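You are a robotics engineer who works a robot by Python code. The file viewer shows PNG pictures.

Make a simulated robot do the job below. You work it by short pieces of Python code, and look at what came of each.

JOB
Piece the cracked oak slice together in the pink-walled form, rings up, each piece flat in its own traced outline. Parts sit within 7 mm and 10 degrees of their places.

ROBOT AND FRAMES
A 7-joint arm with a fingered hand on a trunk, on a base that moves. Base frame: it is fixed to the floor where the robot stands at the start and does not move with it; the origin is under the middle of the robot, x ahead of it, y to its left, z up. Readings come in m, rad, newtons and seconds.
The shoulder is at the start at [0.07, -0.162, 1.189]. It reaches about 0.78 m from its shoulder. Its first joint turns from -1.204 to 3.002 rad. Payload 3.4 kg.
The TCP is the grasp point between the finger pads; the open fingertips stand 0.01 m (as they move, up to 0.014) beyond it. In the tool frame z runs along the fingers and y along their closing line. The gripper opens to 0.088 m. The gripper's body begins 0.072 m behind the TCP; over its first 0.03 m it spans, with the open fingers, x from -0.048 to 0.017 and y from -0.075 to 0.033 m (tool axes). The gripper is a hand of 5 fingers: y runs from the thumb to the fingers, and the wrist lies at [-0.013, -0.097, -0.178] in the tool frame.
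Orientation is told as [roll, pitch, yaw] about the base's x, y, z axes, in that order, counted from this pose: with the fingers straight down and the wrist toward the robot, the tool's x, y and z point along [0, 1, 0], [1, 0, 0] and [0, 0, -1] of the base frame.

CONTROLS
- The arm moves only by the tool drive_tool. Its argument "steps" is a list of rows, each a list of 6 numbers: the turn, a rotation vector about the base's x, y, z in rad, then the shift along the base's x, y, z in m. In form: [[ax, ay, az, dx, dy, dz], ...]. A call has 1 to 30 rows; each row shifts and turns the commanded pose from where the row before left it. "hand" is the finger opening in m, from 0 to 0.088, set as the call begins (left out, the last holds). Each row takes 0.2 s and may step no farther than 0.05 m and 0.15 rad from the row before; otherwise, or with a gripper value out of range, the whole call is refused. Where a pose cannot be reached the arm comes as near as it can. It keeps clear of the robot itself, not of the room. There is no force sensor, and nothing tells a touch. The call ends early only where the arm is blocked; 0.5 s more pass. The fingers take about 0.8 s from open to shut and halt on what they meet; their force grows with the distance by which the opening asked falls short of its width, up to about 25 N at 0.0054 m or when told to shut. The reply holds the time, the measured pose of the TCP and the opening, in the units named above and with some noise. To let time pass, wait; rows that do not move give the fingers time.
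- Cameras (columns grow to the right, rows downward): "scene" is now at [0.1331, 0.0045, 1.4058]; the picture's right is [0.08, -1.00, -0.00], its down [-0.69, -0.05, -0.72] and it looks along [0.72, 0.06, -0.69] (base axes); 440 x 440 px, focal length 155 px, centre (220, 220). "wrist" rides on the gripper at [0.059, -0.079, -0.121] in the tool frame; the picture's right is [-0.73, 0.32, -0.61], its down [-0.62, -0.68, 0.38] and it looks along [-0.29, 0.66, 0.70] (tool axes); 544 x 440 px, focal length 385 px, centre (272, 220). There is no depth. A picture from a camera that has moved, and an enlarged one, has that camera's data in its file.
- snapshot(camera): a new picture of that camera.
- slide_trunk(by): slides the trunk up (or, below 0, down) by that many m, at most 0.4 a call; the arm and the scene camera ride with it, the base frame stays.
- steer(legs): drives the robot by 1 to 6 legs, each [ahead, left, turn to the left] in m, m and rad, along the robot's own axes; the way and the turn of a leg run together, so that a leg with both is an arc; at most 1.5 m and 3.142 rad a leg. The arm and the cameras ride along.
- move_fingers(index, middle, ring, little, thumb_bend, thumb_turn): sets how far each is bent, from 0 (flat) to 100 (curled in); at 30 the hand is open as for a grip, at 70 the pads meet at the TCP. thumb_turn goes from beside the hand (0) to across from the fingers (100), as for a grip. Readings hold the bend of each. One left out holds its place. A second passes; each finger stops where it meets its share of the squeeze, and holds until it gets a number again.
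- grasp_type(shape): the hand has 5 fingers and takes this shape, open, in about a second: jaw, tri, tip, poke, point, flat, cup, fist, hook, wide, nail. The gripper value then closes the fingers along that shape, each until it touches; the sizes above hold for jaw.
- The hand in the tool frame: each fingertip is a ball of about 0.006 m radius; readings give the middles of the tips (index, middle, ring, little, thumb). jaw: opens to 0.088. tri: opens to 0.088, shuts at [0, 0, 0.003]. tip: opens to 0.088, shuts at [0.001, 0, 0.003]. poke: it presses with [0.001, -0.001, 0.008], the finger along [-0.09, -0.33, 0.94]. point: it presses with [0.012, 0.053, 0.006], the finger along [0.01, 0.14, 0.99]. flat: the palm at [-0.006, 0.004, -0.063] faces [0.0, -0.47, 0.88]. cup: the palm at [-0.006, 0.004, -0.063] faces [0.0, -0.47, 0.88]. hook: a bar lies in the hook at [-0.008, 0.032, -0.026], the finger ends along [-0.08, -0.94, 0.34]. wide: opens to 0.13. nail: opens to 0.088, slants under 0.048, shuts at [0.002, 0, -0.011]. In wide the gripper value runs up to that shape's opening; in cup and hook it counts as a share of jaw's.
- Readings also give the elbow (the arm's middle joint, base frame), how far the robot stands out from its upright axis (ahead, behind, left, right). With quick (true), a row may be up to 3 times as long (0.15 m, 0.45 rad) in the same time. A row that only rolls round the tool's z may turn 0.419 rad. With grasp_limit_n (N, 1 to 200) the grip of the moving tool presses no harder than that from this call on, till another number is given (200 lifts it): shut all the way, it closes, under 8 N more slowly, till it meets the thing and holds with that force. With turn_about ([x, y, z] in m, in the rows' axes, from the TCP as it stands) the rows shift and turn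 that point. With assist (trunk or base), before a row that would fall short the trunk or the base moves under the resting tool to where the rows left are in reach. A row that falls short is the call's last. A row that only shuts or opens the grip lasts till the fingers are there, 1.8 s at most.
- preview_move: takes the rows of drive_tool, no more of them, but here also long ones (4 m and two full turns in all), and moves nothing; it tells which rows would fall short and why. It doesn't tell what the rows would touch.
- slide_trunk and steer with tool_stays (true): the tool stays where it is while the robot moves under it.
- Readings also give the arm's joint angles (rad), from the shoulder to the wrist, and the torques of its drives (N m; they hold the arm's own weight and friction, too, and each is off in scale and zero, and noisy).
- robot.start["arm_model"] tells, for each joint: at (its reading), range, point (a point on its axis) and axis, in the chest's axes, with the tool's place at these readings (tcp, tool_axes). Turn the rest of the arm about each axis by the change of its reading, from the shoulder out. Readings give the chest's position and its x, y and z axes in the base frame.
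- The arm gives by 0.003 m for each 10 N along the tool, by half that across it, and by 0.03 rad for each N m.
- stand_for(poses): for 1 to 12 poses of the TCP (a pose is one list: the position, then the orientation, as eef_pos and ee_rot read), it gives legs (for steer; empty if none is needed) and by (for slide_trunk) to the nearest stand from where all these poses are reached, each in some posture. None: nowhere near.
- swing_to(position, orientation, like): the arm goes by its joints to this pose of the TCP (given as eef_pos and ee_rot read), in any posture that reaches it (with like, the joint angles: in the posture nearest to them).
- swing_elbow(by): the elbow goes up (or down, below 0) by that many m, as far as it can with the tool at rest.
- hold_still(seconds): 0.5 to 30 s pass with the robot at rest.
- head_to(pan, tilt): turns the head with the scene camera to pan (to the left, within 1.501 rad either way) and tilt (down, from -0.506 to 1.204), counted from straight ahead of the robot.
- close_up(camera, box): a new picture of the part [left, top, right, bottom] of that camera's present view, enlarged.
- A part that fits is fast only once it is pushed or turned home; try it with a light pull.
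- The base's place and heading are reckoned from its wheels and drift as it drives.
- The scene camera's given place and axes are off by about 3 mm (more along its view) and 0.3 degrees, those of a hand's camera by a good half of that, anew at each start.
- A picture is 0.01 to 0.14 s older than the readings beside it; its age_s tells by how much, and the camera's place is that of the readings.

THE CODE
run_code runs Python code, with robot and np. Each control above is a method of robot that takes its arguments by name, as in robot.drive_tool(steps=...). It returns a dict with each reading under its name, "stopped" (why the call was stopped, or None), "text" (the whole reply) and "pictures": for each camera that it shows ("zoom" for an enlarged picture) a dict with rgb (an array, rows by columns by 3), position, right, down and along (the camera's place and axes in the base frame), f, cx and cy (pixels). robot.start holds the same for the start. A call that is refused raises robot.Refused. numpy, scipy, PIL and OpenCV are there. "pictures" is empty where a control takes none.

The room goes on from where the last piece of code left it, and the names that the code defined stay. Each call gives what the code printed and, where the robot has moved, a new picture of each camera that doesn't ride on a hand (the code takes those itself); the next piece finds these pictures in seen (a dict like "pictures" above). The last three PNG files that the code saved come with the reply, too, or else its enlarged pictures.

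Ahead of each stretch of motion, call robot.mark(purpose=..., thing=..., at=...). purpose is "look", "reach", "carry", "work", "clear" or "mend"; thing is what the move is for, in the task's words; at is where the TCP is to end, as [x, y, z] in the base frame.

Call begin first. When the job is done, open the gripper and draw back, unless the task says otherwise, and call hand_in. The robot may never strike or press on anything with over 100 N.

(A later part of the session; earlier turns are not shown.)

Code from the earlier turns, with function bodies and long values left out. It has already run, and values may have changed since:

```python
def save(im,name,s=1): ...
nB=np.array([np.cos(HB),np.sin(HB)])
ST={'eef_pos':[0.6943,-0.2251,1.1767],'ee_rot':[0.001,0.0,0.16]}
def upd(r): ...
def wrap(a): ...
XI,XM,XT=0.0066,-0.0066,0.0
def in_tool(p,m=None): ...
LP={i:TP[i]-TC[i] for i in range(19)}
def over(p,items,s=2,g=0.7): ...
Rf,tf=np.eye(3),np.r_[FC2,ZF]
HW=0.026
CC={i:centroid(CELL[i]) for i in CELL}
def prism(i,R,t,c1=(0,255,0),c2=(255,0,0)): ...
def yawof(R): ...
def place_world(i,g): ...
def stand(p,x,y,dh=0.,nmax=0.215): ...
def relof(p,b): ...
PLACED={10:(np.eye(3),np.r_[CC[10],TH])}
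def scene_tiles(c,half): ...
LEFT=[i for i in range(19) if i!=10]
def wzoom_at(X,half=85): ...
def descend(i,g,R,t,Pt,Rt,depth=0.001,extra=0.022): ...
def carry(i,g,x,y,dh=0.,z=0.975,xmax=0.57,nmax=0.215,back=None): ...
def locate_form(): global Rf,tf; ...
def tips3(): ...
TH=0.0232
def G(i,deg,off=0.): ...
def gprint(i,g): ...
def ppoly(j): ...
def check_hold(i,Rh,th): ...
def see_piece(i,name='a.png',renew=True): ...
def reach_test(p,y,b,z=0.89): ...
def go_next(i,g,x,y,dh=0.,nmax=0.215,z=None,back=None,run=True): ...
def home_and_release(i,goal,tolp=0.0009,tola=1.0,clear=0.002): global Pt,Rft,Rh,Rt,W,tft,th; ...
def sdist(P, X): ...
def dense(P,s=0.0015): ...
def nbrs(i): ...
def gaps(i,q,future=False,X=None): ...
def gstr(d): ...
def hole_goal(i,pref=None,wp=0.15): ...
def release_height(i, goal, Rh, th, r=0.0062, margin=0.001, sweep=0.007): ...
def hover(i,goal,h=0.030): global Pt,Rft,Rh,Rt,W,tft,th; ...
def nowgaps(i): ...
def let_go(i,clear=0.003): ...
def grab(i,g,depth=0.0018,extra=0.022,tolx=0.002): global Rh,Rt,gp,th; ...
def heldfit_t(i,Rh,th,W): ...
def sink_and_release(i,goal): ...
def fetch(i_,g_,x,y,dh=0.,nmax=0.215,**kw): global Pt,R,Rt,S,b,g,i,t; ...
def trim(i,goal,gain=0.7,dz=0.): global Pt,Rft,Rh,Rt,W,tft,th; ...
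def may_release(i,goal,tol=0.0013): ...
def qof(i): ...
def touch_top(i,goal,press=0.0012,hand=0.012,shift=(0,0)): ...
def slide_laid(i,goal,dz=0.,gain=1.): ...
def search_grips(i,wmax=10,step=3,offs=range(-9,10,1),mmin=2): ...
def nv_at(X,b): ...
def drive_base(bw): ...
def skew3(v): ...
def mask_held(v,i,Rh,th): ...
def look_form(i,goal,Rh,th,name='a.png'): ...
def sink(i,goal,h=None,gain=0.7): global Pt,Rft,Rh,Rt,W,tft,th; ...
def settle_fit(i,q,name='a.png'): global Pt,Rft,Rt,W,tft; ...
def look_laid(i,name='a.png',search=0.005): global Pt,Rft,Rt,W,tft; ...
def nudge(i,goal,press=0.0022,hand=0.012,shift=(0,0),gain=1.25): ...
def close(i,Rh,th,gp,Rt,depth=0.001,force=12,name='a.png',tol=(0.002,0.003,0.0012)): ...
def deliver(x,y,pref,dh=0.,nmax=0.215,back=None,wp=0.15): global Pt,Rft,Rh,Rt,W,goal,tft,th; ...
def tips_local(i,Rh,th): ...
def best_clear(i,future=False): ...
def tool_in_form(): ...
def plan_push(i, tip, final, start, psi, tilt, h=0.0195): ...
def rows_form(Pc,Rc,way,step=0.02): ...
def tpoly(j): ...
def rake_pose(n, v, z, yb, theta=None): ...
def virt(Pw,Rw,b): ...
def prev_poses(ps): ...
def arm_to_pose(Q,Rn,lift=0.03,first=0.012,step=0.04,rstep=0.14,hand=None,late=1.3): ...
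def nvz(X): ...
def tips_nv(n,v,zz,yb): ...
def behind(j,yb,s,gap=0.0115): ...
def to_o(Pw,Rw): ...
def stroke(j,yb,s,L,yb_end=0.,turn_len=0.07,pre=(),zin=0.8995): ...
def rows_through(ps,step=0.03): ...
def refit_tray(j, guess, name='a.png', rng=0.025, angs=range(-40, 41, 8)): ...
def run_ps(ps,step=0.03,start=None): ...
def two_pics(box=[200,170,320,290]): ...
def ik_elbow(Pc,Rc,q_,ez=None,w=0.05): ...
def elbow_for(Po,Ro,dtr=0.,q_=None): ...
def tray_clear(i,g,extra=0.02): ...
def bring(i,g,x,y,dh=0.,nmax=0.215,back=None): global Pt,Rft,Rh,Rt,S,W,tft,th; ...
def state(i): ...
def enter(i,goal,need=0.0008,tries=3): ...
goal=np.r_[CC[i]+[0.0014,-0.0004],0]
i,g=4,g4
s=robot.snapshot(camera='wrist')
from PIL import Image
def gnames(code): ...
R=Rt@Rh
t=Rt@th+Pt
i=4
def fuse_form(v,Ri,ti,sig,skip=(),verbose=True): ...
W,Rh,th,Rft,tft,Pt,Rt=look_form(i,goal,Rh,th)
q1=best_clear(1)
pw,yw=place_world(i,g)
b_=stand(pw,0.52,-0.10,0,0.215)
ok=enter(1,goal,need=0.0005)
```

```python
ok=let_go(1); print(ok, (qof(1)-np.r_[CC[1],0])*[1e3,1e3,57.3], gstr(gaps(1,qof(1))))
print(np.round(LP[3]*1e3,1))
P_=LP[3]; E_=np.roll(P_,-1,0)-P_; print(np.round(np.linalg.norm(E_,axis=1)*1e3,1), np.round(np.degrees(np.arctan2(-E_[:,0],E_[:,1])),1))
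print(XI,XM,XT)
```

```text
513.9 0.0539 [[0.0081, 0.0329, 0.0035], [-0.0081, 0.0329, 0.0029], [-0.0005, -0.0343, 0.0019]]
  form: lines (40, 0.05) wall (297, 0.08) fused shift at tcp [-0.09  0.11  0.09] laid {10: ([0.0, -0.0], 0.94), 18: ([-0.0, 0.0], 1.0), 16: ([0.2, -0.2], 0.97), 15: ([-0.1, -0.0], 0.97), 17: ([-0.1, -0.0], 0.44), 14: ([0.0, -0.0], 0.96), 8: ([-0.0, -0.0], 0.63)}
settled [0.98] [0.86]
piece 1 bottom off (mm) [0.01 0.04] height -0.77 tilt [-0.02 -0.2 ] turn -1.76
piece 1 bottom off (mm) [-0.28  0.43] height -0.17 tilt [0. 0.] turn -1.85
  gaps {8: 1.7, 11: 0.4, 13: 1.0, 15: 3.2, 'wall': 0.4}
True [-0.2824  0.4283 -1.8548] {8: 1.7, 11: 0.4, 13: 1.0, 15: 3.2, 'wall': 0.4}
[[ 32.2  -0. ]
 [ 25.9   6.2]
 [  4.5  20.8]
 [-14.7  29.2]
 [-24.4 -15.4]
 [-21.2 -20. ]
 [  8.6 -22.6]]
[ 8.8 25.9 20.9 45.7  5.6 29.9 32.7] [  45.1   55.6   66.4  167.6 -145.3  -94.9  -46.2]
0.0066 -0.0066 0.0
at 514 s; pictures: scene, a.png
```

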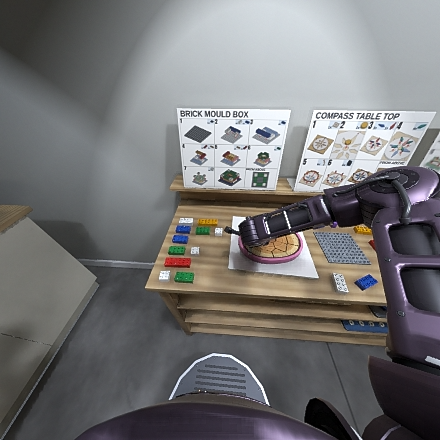

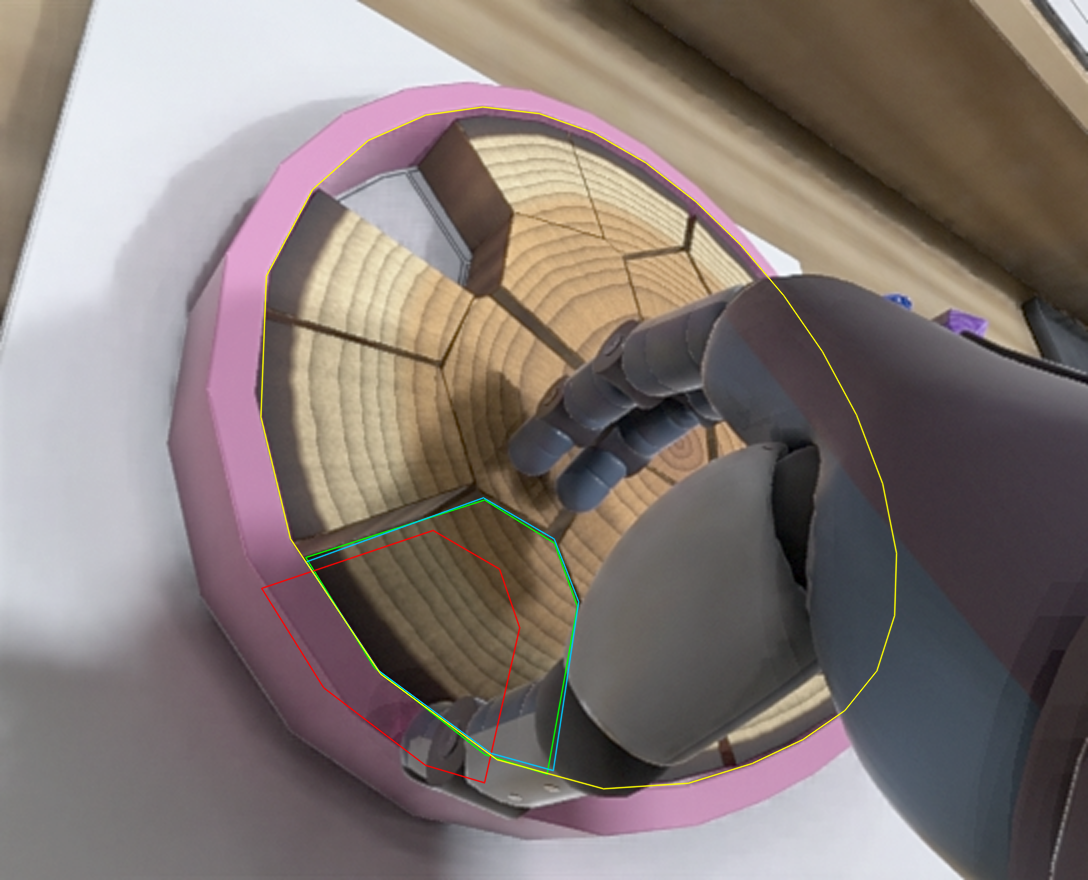

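```python
g3=G(3,-4,2.2); gprint(3,g3); print(g3); print(LEFT)
fetch(3,g3,0.60,-0.25)
```

```text
3 place   -4 pick   69 wedge  5.9 margin  4 off   2 w 48 skew -0.5 wall -14 [ 49. -42.   8.]
{'psi': np.float64(-0.06981317007977318), 'off': 0.0022, 'worst': np.float64(49.131859441536044), 'ang': array([ 49., -42.,   8.]), 'w': np.float64(0.048453684260902435), 'tcp': array([0.04  , 0.0809]), 'tips': array([[0.0704, 0.0854],
       [0.0699, 0.0722],
       [0.0098, 0.0831]]), 'skew': np.float64(-0.00048774300398361087), 'com': -0.0022, 'yd': array([ 0.9976, -0.0698]), 'xd': array([0.0698, 0.9976]), 'wedge': np.float64(5.913139094831428), 'margin': 0.004, 'wall': -0.014617283247641832}
[3]
 3 place   -4 pick   69 wedge  5.9 margin  4 off   2 w 48 skew -0.5 wall -14 [ 49. -42.   8.]
pick rel [ 0.6  -0.25] 61
{'time': 517.2, 'eef_pos': [0.632, 0.5353, 0.9861], 'ee_rot': [0.005, -0.007, 1.426], 'finger_gap': 0.0537, 'joint angles': [1.597, 0.829, -1.728, 0.969, 2.238, -1.115, -1.096], 'stopped': None}
form (39, 0.06) (591, 0.08)
10 off   1.5   1.1 turn  -0.6  moved  0.1 -0.1 [0.99] [0.95] 
18 off   1.8  -1.1 turn  -0.3  moved  0.0 -0.0 [0.95] [1.0] 
 9 off  -0.5  -0.8 turn  -0.2  moved  0.0 -0.2 [0.97] [0.92] 
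 7 off   0.3  -1.0 turn  -0.6  moved  0.0 -0.1 [0.97] [0.97] 
11 off  -0.4   1.6 turn  -1.0  moved  0.0 -0.3 [0.98] [1.0] 
12 off  -1.2  -2.4 turn  -0.8  moved -0.0 -0.1 [0.98] [0.99] 
16 off   2.6  -1.7 turn  -0.8  moved  0.0 -0.0 [0.97] [0.98] 
15 off   1.6   1.4 turn  -0.0  moved  0.0 -0.1 [0.99] [0.99] 
 5 off   0.0  -2.7 turn  -1.5  moved  0.0 -0.1 [0.97] [0.98] 
13 off  -1.2   0.4 turn   0.8  moved  0.1 -0.2 [0.98] [1.0] 
 6 off  -0.9   3.9 turn   1.3  moved  0.0 -0.1 [0.97] [1.0] 
17 off   1.2  -0.7 turn  -0.6  moved  0.0 -0.1 [0.97] [1.0] 
14 off   3.9  -0.5 turn  -1.6  moved  0.0 -0.1 [0.98] [1.0] 
 8 off   0.2   2.5 turn   1.1  moved  0.0 -0.1 [0.98] [1.0] 
 0 off   0.6   0.7 turn   0.2  moved  0.0 -0.1 [0.97] [1.0] 
 4 off  -0.9  -0.2 turn  -1.3  moved  0.0 -0.2 [1.0] [0.93] 
 2 off   1.3   0.9 turn  -0.5  moved  0.0 -0.2 [0.96] [1.0] 
 1 off  -0.2   0.4 turn  -1.8  moved  0.1  0.0 [0.99] [1.0] 
legs [[0.029, -0.939, 0.012]] landed off [ 0.009 -0.026 -0.004] None t 522.8
tray: seen [3] resid [0.] drift change [6.8 8.6] -1.61
base n,v [ 0.187 -0.38 ] heading 1.4
seen 3 [-0.3  0.6 -0. ] [0.92] [0.93]
  edges [-0.02  0.07 -0.09] [(96, -0.01), (31, 0.06)]
  texture renewed
[-0.008  0.056 -0.098] [ 0.6116 -0.2181]
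at 523 s; pictures: scene, b.png, a.png
```

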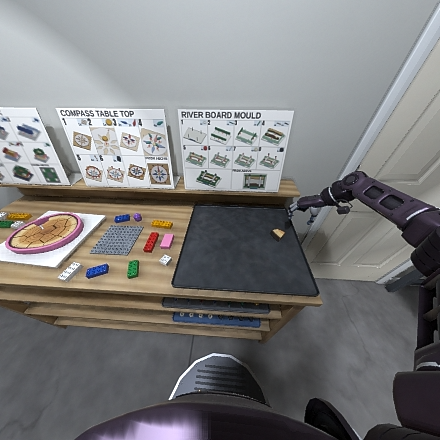

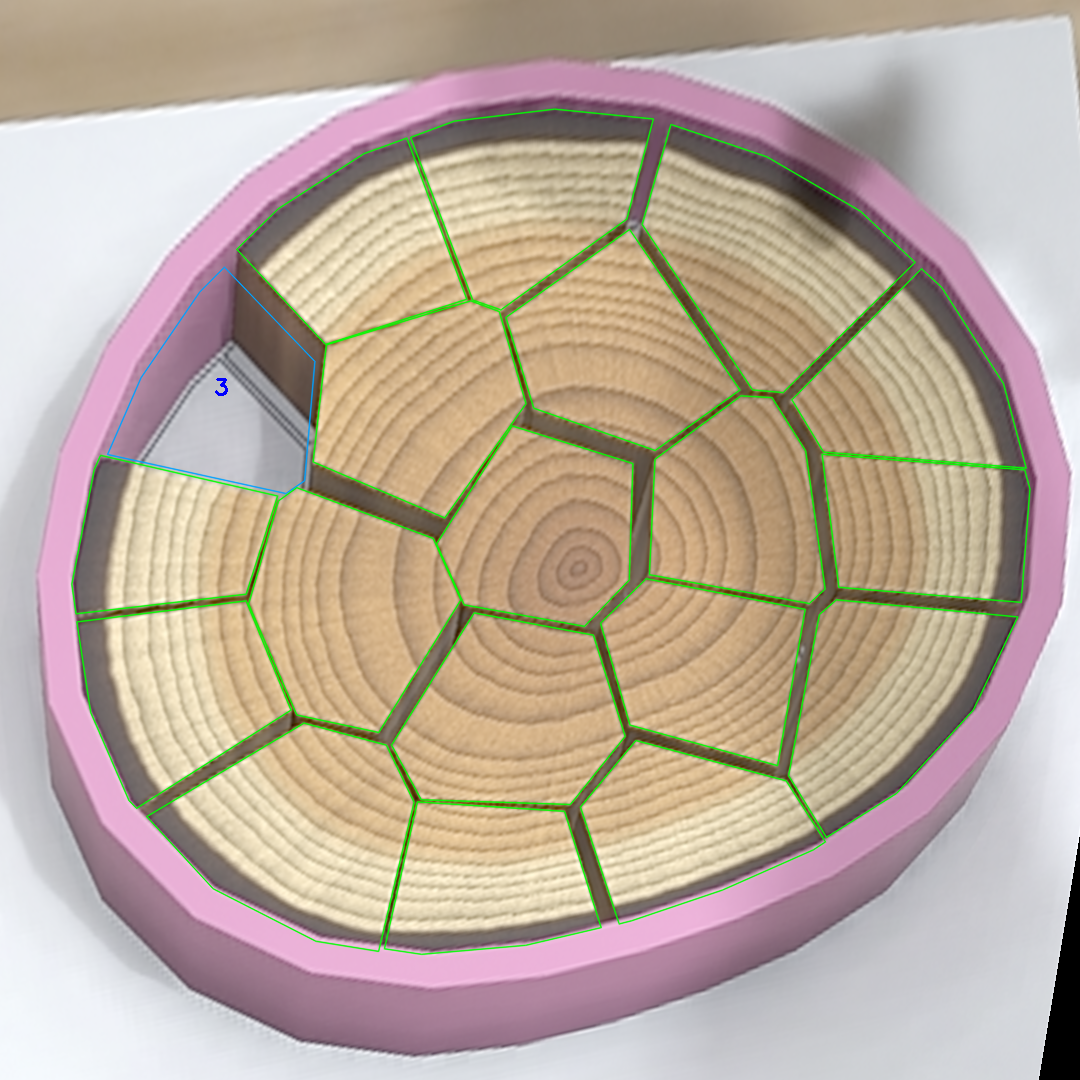

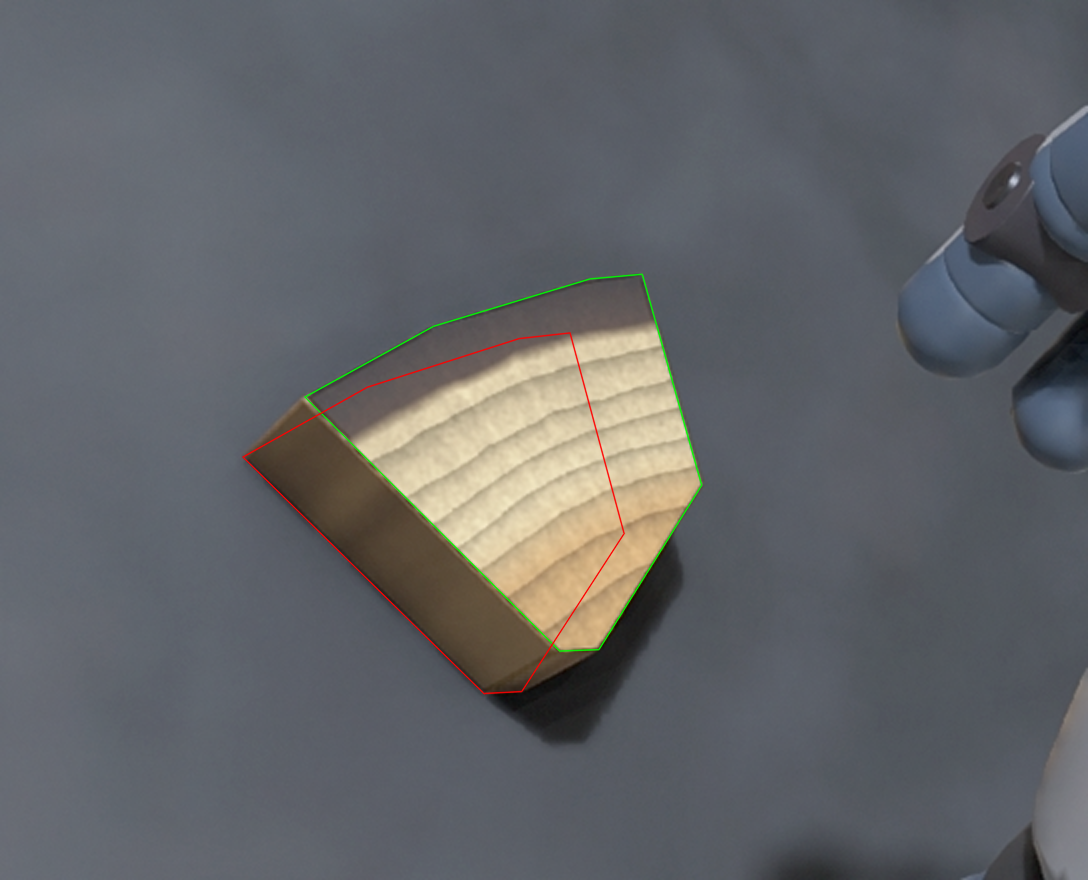

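```python
Rh,th,gp,Rt=descend(3,g,R,t,Pt,Rt,depth=0.0028,extra=0.020)
print(tips3()); print('corner in tool',np.round((Rh@np.r_[LP[3][0],0]+th)*1e3,2), np.degrees(yawof(Rh)))
W=wzoom_at(np.array(ST['eef_pos']),105); save(over(in_tool(W[-1]),prism(3,Rh,th)),'a.png')
```

```text
{'time': 524.6, 'eef_pos': [0.9961, -0.2812, 0.8868], 'ee_rot': [-0.001, -0.001, 1.412], 'finger_gap': 0.067, 'joint angles': [1.407, 0.688, -1.744, 0.935, 2.22, -0.871, -1.082], 'stopped': None}
grip point in tool [-0.12 -2.03 -2.26] {'ncc': [0.99], 'vis': [0.66], 'edge': [(60, 0.01), (30, 0.06)], 'sd': array([0.07, 0.07, 0.14, 0.13, 0.11, 0.08])}
[[0.008, 0.0398, 0.0027], [-0.0074, 0.0402, 0.0026], [-0.0006, -0.0409, 0.0017]]
corner in tool [-0.13 26.36 -2.12] 86.10179403603858
at 525 s; pictures: scene, a.png
```

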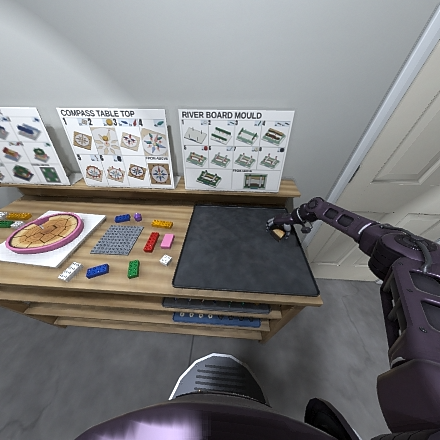

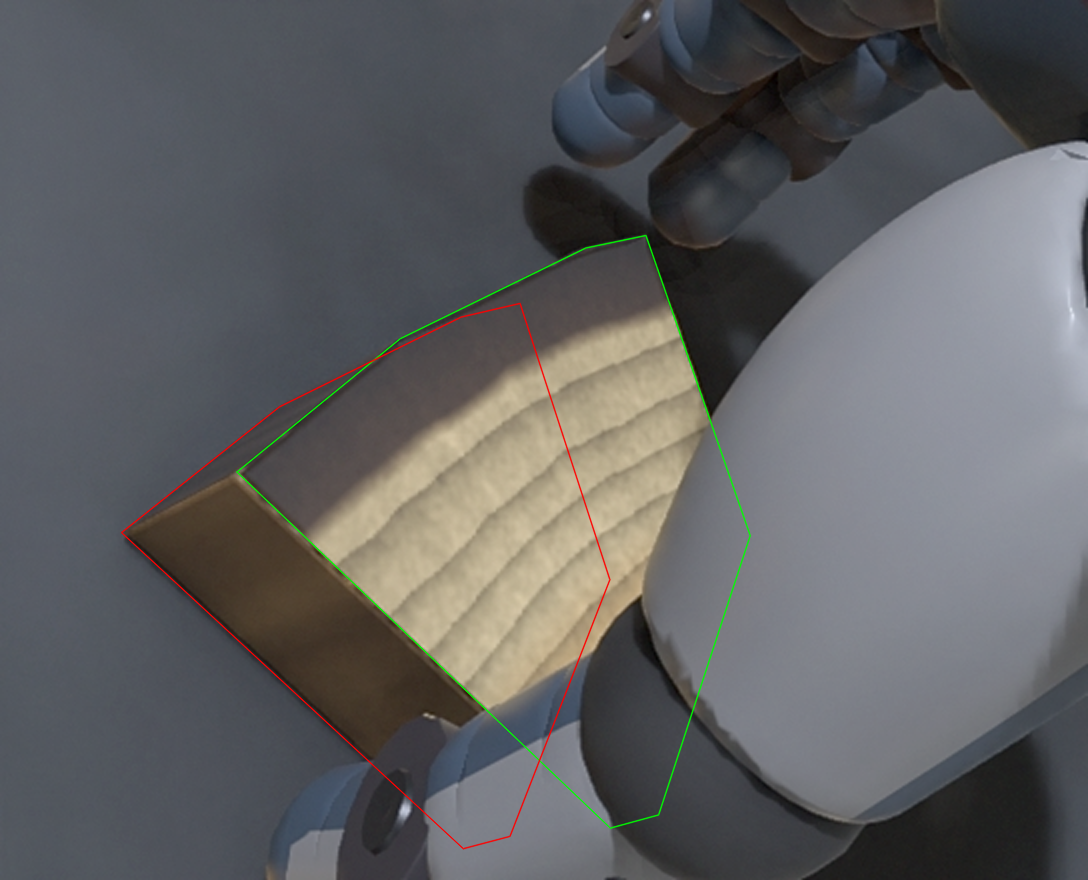

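```python
Rh,th=close(3,Rh,th,gp,Rt,depth=0.0028,force=12,tol=(0.002,0.003,0.001))
print('corner in tool',np.round((Rh@np.r_[LP[3][0],0]+th)*1e3,2), ST['bend'])
q3=best_clear(3)
pw,yw=place_world(i,g); b_=stand(pw,0.595,-0.10,0,0.215); print(relof(pw,b_),np.degrees(wrap(yw-b_[2])), b_, pw@nB)
```

```text
526.6 0.0398 [[0.0083, 0.0249, 0.0032], [-0.0084, 0.0281, 0.0029], [0.0006, -0.0276, 0.0026]]
held 3 t [-2.64 -2.85 -2.04] tilt [-0.18  0.43] turn 86.11 [0.98] [0.61] sd 0.2 tips [(3.8, np.float64(5.1)), (4.5, np.float64(4.7)), (4.4, np.float64(4.8))]
corner in tool [-0.46 29.24 -1.81] [53.0, 50.0, 99.0, 100.0, 52.0, 100.0]
3 best at [ 1.5 -0.7] -0.8 {8: 1.2, 10: 2.4, 14: 1.4, 16: 3.4, 'wall': 1.1}
[ 0.595 -0.1  ] -13.349003851596759 [0.1081 0.6235 0.157 ] 0.7992201530093217
at 527 s; pictures: scene, a.png
```

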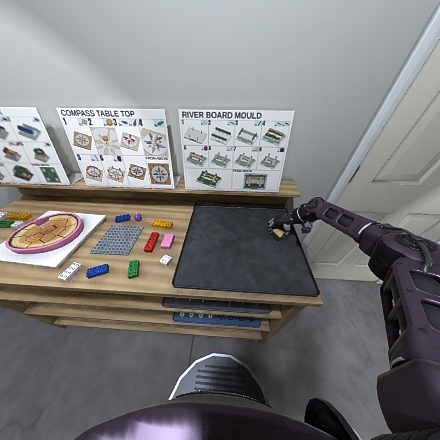

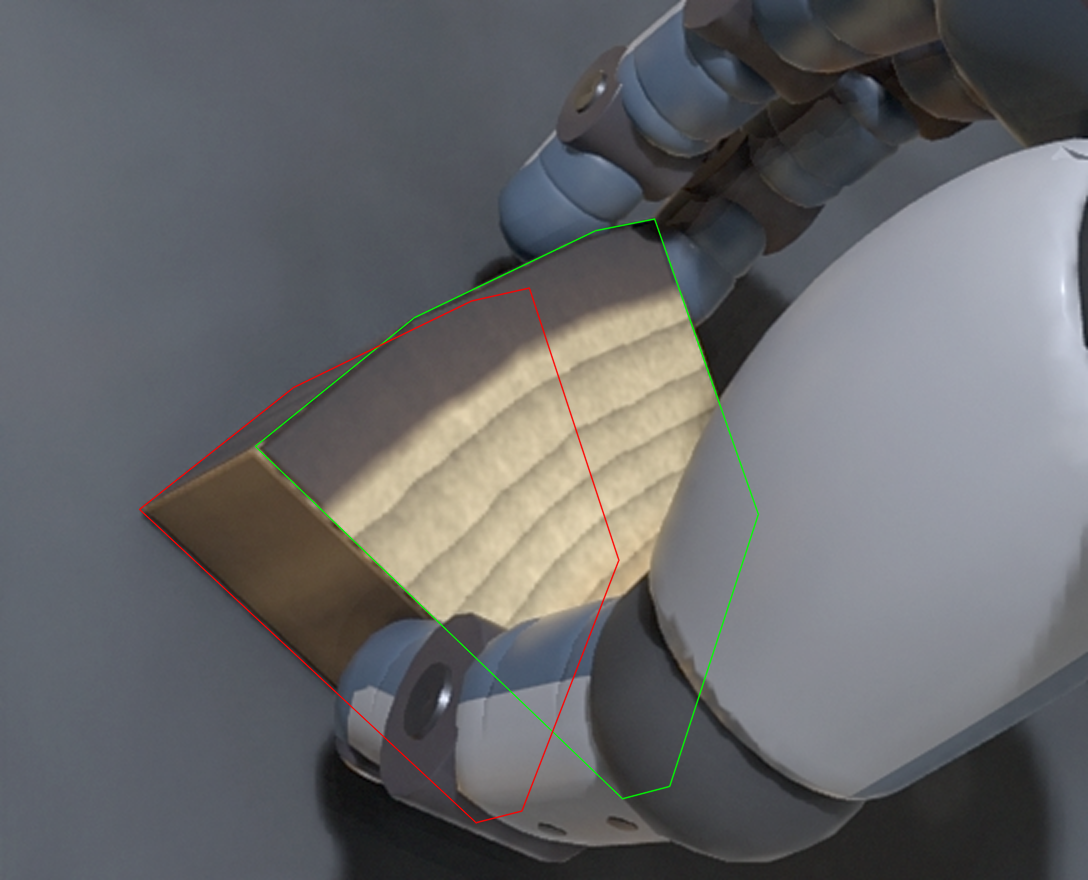

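```python
b=carry(i,g,0.595,-0.14,0.,z=0.965); assert not ST['stopped'] and ST['elbow'][2]>1.03
Rh,th,d_,a__=check_hold(i,Rh,th); print(ST['bend'], ST['elbow'])
W=wzoom_at(np.array(ST['eef_pos']),105); save(over(in_tool(W[-1]),prism(3,Rh,th)),'a.png')
```

```text
place rel [ 0.595 -0.14 ] -13
{'time': 529.7, 'eef_pos': [0.9435, -0.2268, 0.9637], 'ee_rot': [0.003, -0.003, 0.143], 'finger_gap': 0.0394, 'joint angles': [1.82, 0.628, -2.086, 1.717, 1.019, -1.063, 1.555], 'stopped': None}
held 3 t [-3.6  -2.32 -1.16] tilt [-1.16 -0.1 ] turn 85.56 [0.98] [0.63] sd 0.16 tips [(2.9, np.float64(4.6)), (3.7, np.float64(4.0)), (4.9, np.float64(3.2))]
  shifted 1.4 mm 1.3 deg 0.0394 [[0.0075, 0.024, 0.0032], [-0.0084, 0.0281, 0.0029], [-0.0006, -0.0276, 0.002]]
[53.0, 50.0, 100.0, 100.0, 52.0, 100.0] [0.7715, -0.4874, 1.2398]
at 530 s; pictures: scene, a.png
```

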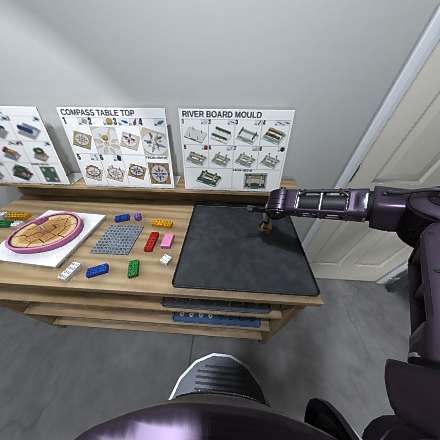

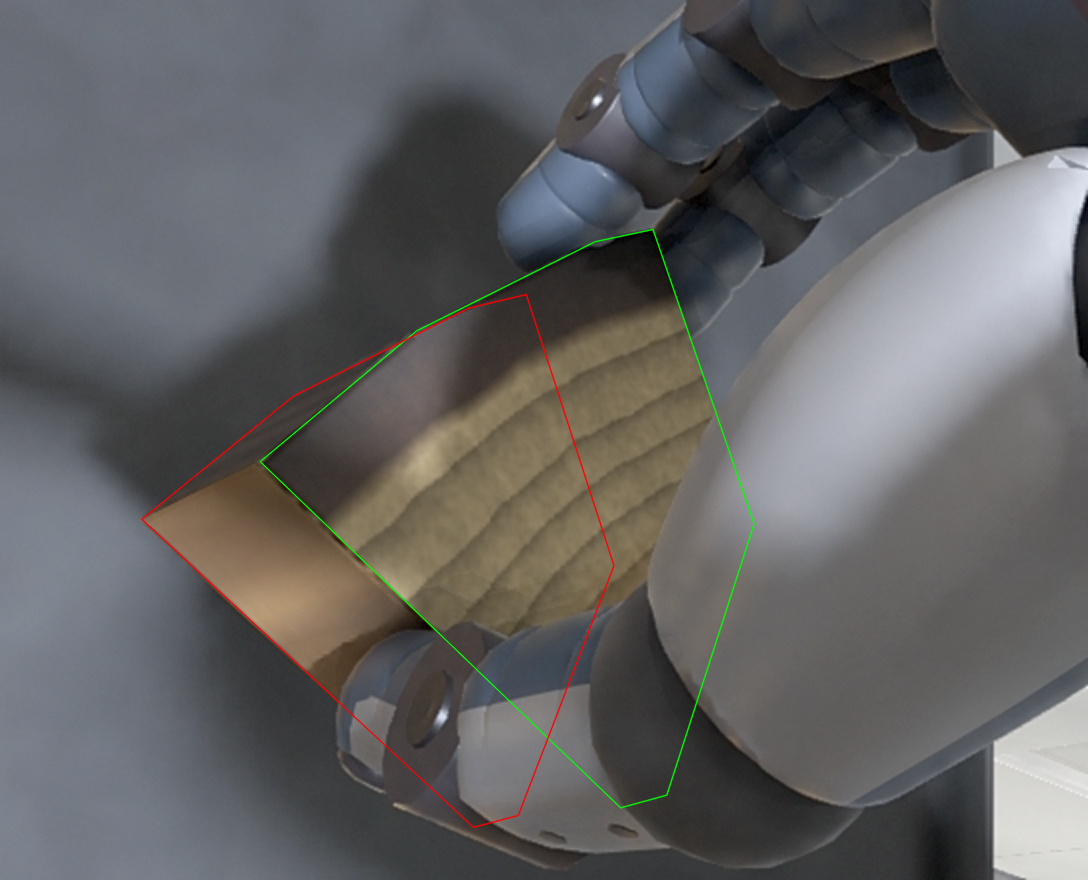

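```python
upd(robot.hold_still(seconds=1.5))
Rh,th,d_,a__=check_hold(i,Rh,th); print(ST['bend'], ST['time'])
W=wzoom_at(np.array(ST['eef_pos']),105); save(over(in_tool(W[-1]),prism(3,Rh,th)),'a.png')
```

```text
held 3 t [-3.44 -2.22 -0.97] tilt [-1.03 -0.01] turn 86.01 [0.97] [0.63] sd 0.17 tips [(2.9, np.float64(4.4)), (3.6, np.float64(3.8)), (4.7, np.float64(4.1))]
  shifted 0.3 mm 0.5 deg 0.0394 [[0.0075, 0.024, 0.0032], [-0.0084, 0.0281, 0.0029], [0.0005, -0.0272, 0.0031]]
[53.0, 50.0, 100.0, 100.0, 52.0, 100.0] 531.2
at 531 s; pictures: scene, a.png
```

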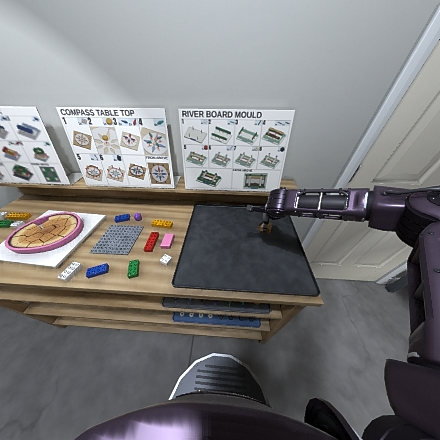

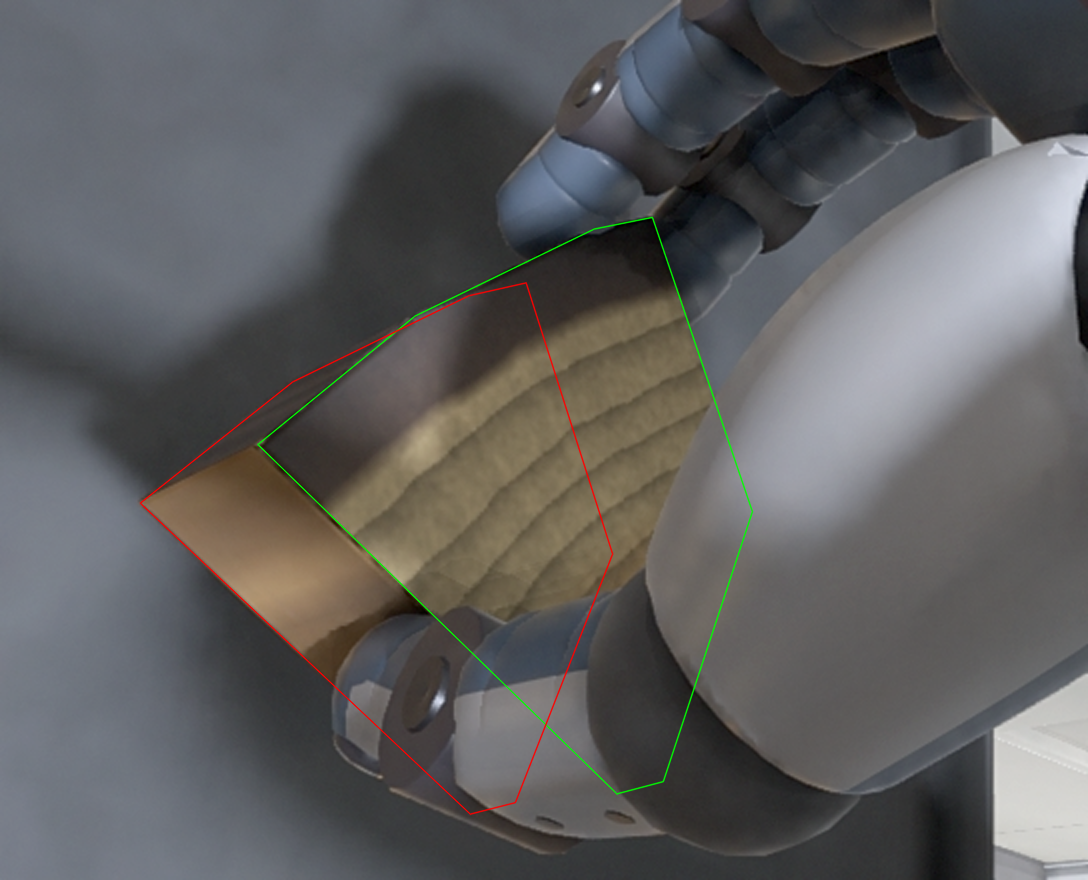

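```python
drive_base(b); S=locate_form(); Rh,th,d_,a__=check_hold(i,Rh,th)
goal=hole_goal(i,q3,0.15)
W,Rh,th,Rft,tft,Pt,Rt=look_form(i,goal,Rh,th)
assert np.linalg.norm(Rt@tft+Pt-tf)<0.005 and d_<0.004
gs=hover(i,goal,HW+0.004)
```

```text
legs [[0.03, 1.019, -0.024]] landed off [0.002 0.004 0.008] None t 536.5
form: shift [-22.4 -11.3   0. ] 0.2 {'lines': (33, 0.09), 'wall': (10, 0.12), 'bad': 100}
base n,v [0.233 0.646] heading 0.2
held 3 t [-3.44 -2.44 -1.33] tilt [-0.67  0.6 ] turn 84.11 [0.94] [0.63] sd 0.15 tips [(3.3, np.float64(4.8)), (3.3, np.float64(4.2)), (4.0, np.float64(2.8))]
  shifted 0.4 mm 2.0 deg 0.0385 [[0.0086, 0.0238, 0.0036], [-0.0072, 0.0278, 0.0032], [-0.0011, -0.0269, 0.0012]]
goal off [ 1.63 -0.65] -0.81 {8: 1.3, 10: 2.5, 14: 1.4, 16: 3.4, 'wall': 1.0}
held 3 t [-3.45 -2.45 -1.35] tilt [-0.67  0.63] turn 84.12 [0.93] [0.63] sd 0.15 tips [(3.3, np.float64(4.8)), (3.3, np.float64(4.2)), (4.0, np.float64(2.8))]
   tight [-3.45 -2.44 -1.35] [-0.67  0.63 84.12] [0.93]
  form: lines (11, 0.09) wall (9, 0.12) fused shift at tcp [0. 0. 0.] laid {}
  form vs readings [ 0.33 -0.84  1.15]
piece 3 bottom off (mm) [13.3   3.83] height 61.42 tilt [1.06 0.67] turn 2.57
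{'time': 537.4, 'eef_pos': [0.6002, 0.7197, 0.9313], 'ee_rot': [-0.008, -0.013, 0.072], 'finger_gap': 0.0392, 'joint angles': [1.751, 0.62, -2.101, 1.758, 0.909, -1.11, 1.693], 'stopped': None}
held 3 t [-2.84 -2.48 -1.59] tilt [-0.94  0.74] turn 85.16 [0.93] [0.62] sd 0.15 tips [(3.9, np.float64(5.5)), (3.4, np.float64(4.3)), (4.3, np.float64(4.4))]
   tight [-2.96 -2.34 -1.36] [-0.7   0.73 85.13] [0.94]
  form: lines (3, 0.08) wall (18, 0.11) fused shift at tcp [0. 0. 0.] laid {}
  form vs readings [-0.22  0.02  0.41]
piece 3 bottom off (mm) [0.47 2.76] height 29.76 tilt [0.27 0.01] turn -0.94
  gaps {8: 3.2, 10: 2.0, 14: 4.4, 16: 4.7, 'wall': -2.0} lowest corner 29.7
at 537 s; pictures: scene, a.png
```

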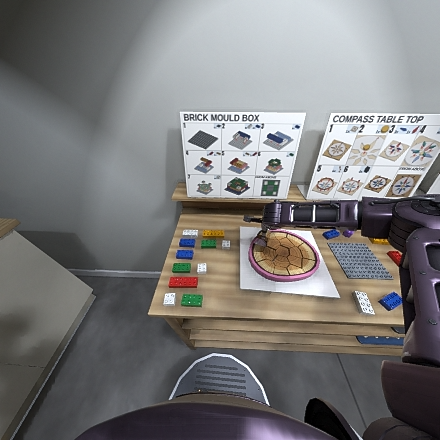

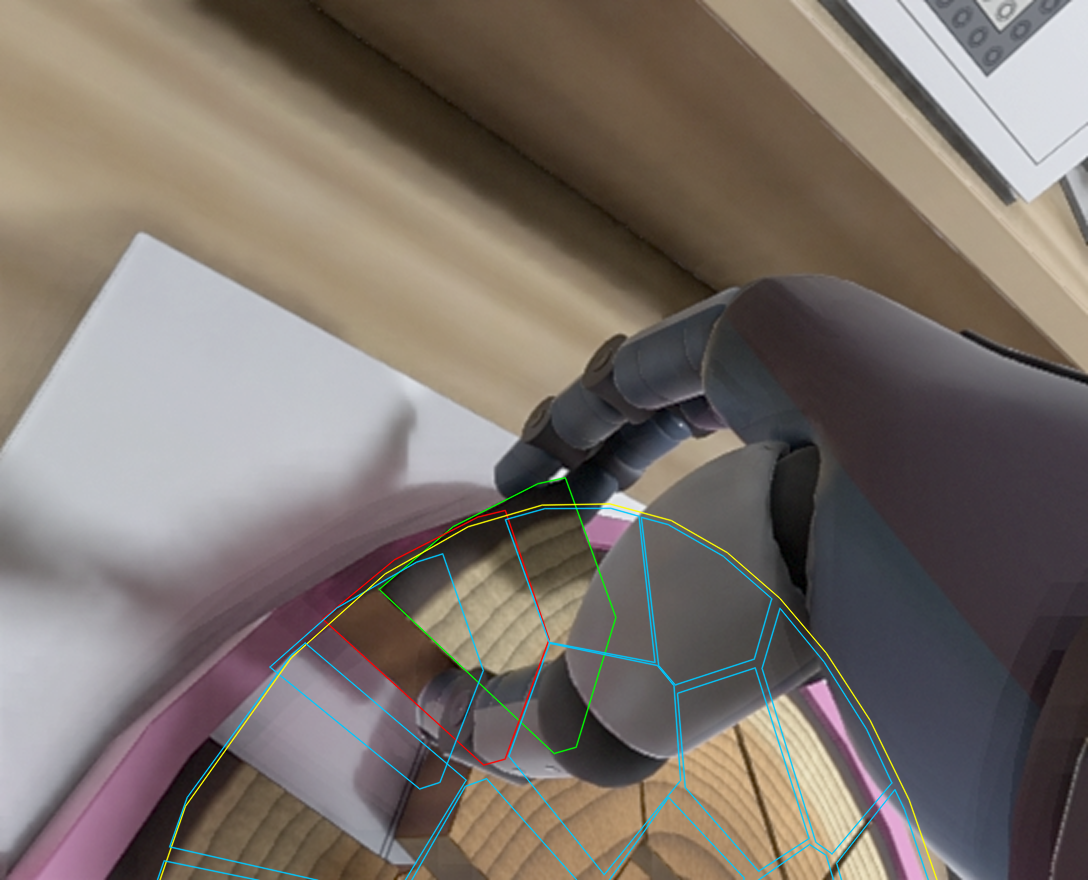

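```python
S=scene_tiles(tf[:2],0.17)
print(len(S))
Image.fromarray(robot.close_up(camera='scene',box=[225,190,345,310])['pictures']['zoom']['rgb']).resize((1000,1000)).save('w.png')
```

```text
4
at 537 s; pictures: w.png
```

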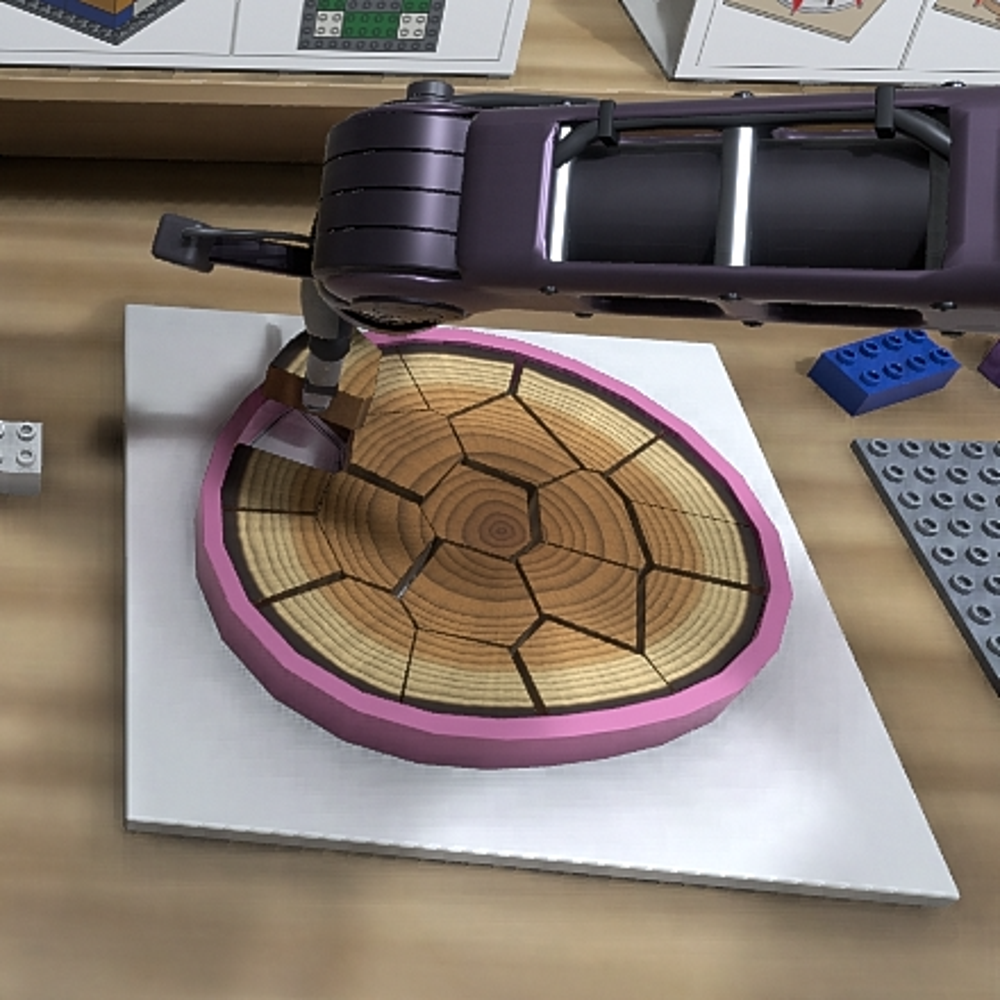

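```python
S=locate_form()
W,Rh,th,Rft,tft,Pt,Rt=look_form(i,goal,Rh,th); nowgaps(i)
```

```text
form: shift [-18.2   3.7  -0. ] 2.4 {'lines': (3, 0.03), 'wall': (458, 0.09), 'bad': 206}
base n,v [0.258 0.657] heading -2.2
held 3 t [-2.85 -2.47 -1.58] tilt [-0.88  0.75] turn 85.16 [0.94] [0.63] sd 0.15 tips [(3.9, np.float64(5.5)), (3.4, np.float64(4.3)), (4.3, np.float64(4.4))]
   tight [-2.92 -2.39 -1.44] [-0.73  0.75 85.15] [0.94]
  form: lines (14, 0.06) wall (105, 0.09) fused shift at tcp [-0.2   0.06 -0.12] laid {10: ([-0.1, 0.0], 0.32), 5: ([0.1, -0.2], 0.82), 17: ([0.1, -0.1], 0.71), 14: ([0.0, -0.0], 0.47)}
  form vs readings [-0.18  1.03 -0.23]
piece 3 bottom off (mm) [20.56 -7.67] height 30.39 tilt [0.23 0.02] turn -3.47
  gaps {8: 20.0, 10: 23.2, 14: -3.3, 16: -13.6, 'wall': -7.7} lowest corner 30.3
at 537 s; pictures: a.png
```

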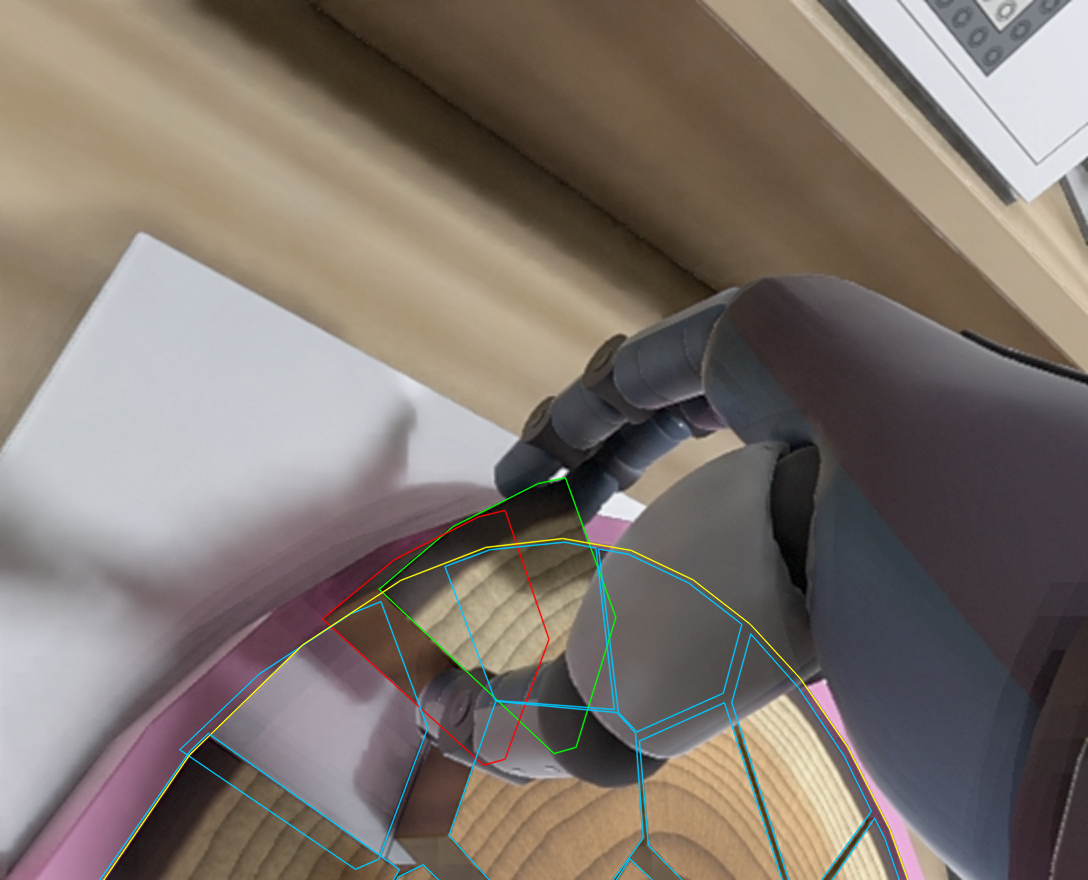

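```python
robot.mark(purpose='carry',thing='oak piece 3',at=[*map(float,(Rf@np.r_[g['tcp'],TH+0.014]+tf))])
gs=hover(i,goal,HW+0.0035); print(ST['elbow'])
```

```text
{'time': 538.3, 'eef_pos': [0.5788, 0.7219, 0.9317], 'ee_rot': [-0.02, -0.014, 0.129], 'finger_gap': 0.0392, 'joint angles': [1.756, 0.635, -2.101, 1.855, 0.869, -1.138, 1.712], 'stopped': None}
held 3 t [-2.92 -2.37 -1.43] tilt [-0.78  0.79] turn 85.15 [0.94] [0.63] sd 0.14 tips [(3.9, np.float64(5.3)), (3.3, np.float64(4.2)), (4.4, np.float64(4.2))]
   tight [-2.91 -2.37 -1.44] [-0.77  0.8  85.16] [0.95]
  form: lines (2, 0.04) wall (86, 0.08) fused shift at tcp [ 0.24 -0.11 -0.59] laid {10: ([-0.0, 0.1], 0.92), 5: ([0.1, -0.1], 0.76), 17: ([0.1, -0.1], 0.66)}
  form vs readings [0.81 0.05 0.03]
piece 3 bottom off (mm) [-0.65  0.11] height 30.48 tilt [-0.36  0.03] turn -0.15
  gaps {8: 0.8, 10: 1.8, 14: 1.5, 16: 3.8, 'wall': 1.2} lowest corner 30.3
[0.4386, 0.4702, 1.2189]
at 538 s; pictures: scene, a.png
```

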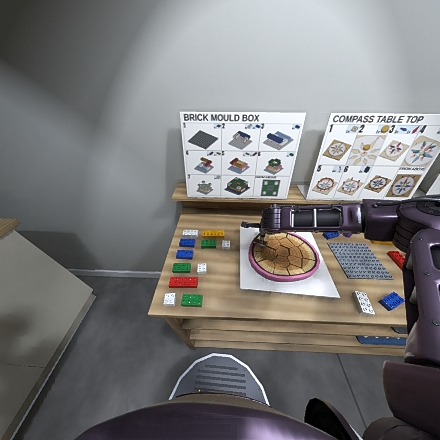

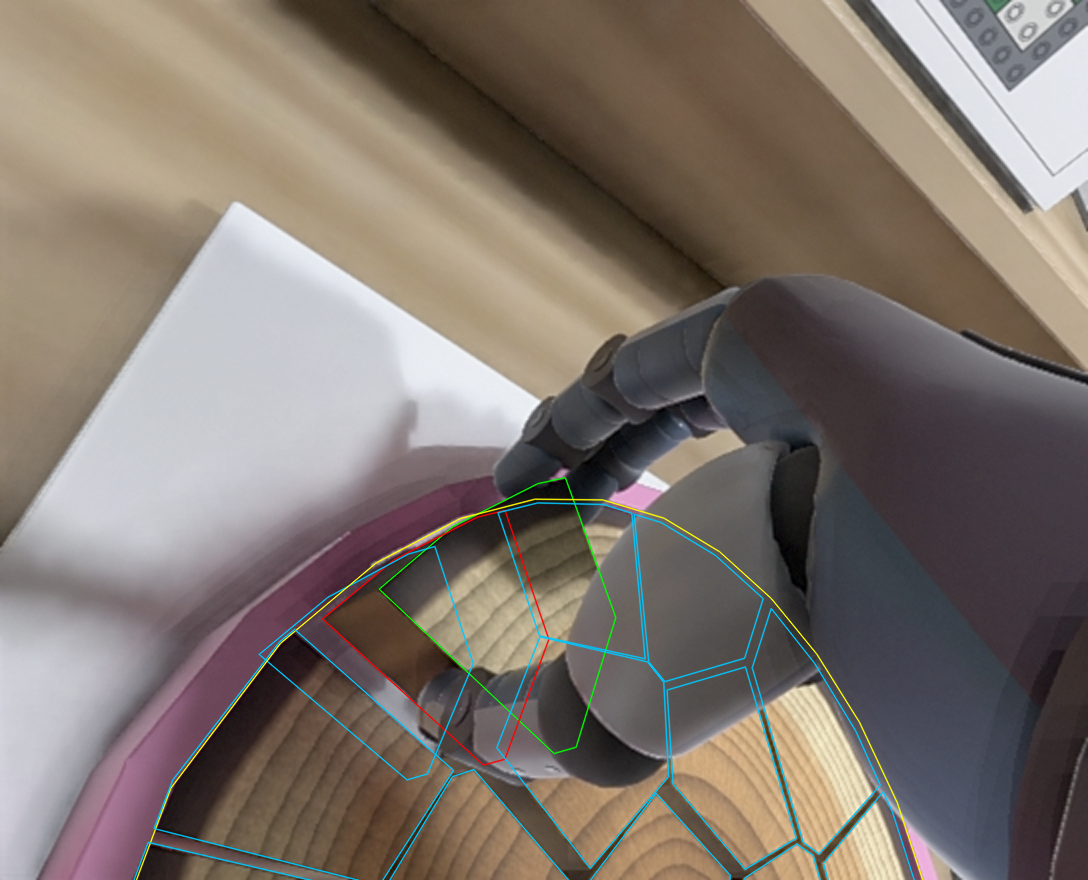

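```python
ok=enter(3,goal,need=0.0007)
print(ok,may_release(3,goal),release_height(3,goal,Rh,th))
save(over(in_tool(W[-1]),prism(3,Rh,th)),'b.png')
```

```text
corr [ 0.32 -0.05]
{'time': 539.5, 'eef_pos': [0.5789, 0.7221, 0.9163], 'ee_rot': [-0.02, -0.014, 0.129], 'finger_gap': 0.0392, 'joint angles': [1.744, 0.621, -2.133, 1.84, 0.843, -1.11, 1.74], 'stopped': None}
held 3 t [-2.76 -2.57 -1.75] tilt [-0.8  1. ] turn 85.17 [0.94] [0.63] sd 0.2 tips [(4.0, np.float64(5.5)), (3.6, np.float64(4.4)), (4.2, np.float64(4.6))]
   tight [-2.87 -2.43 -1.51] [-0.79  0.86 85.14] [0.94]
  form: lines (0, 0) wall (77, 0.1) fused shift at tcp [-0.11 -0.06  0.4 ] laid {10: ([-0.0, 0.1], 0.84), 5: ([-0.0, 0.0], 0.41), 17: ([-0.0, 0.0], 0.75)}
  form vs readings [ 0.47  0.5  -0.29]
piece 3 bottom off (mm) [-0.42 -0.82] height 16.1 tilt [-0.28  0.11] turn -0.15
  release height 14.5
  gaps {8: 0.5, 10: 2.2, 14: 0.6, 16: 3.0, 'wall': 1.9} lowest corner 16.0
True True 0.014542208777924615
at 540 s; pictures: scene, a.png, b.png
```

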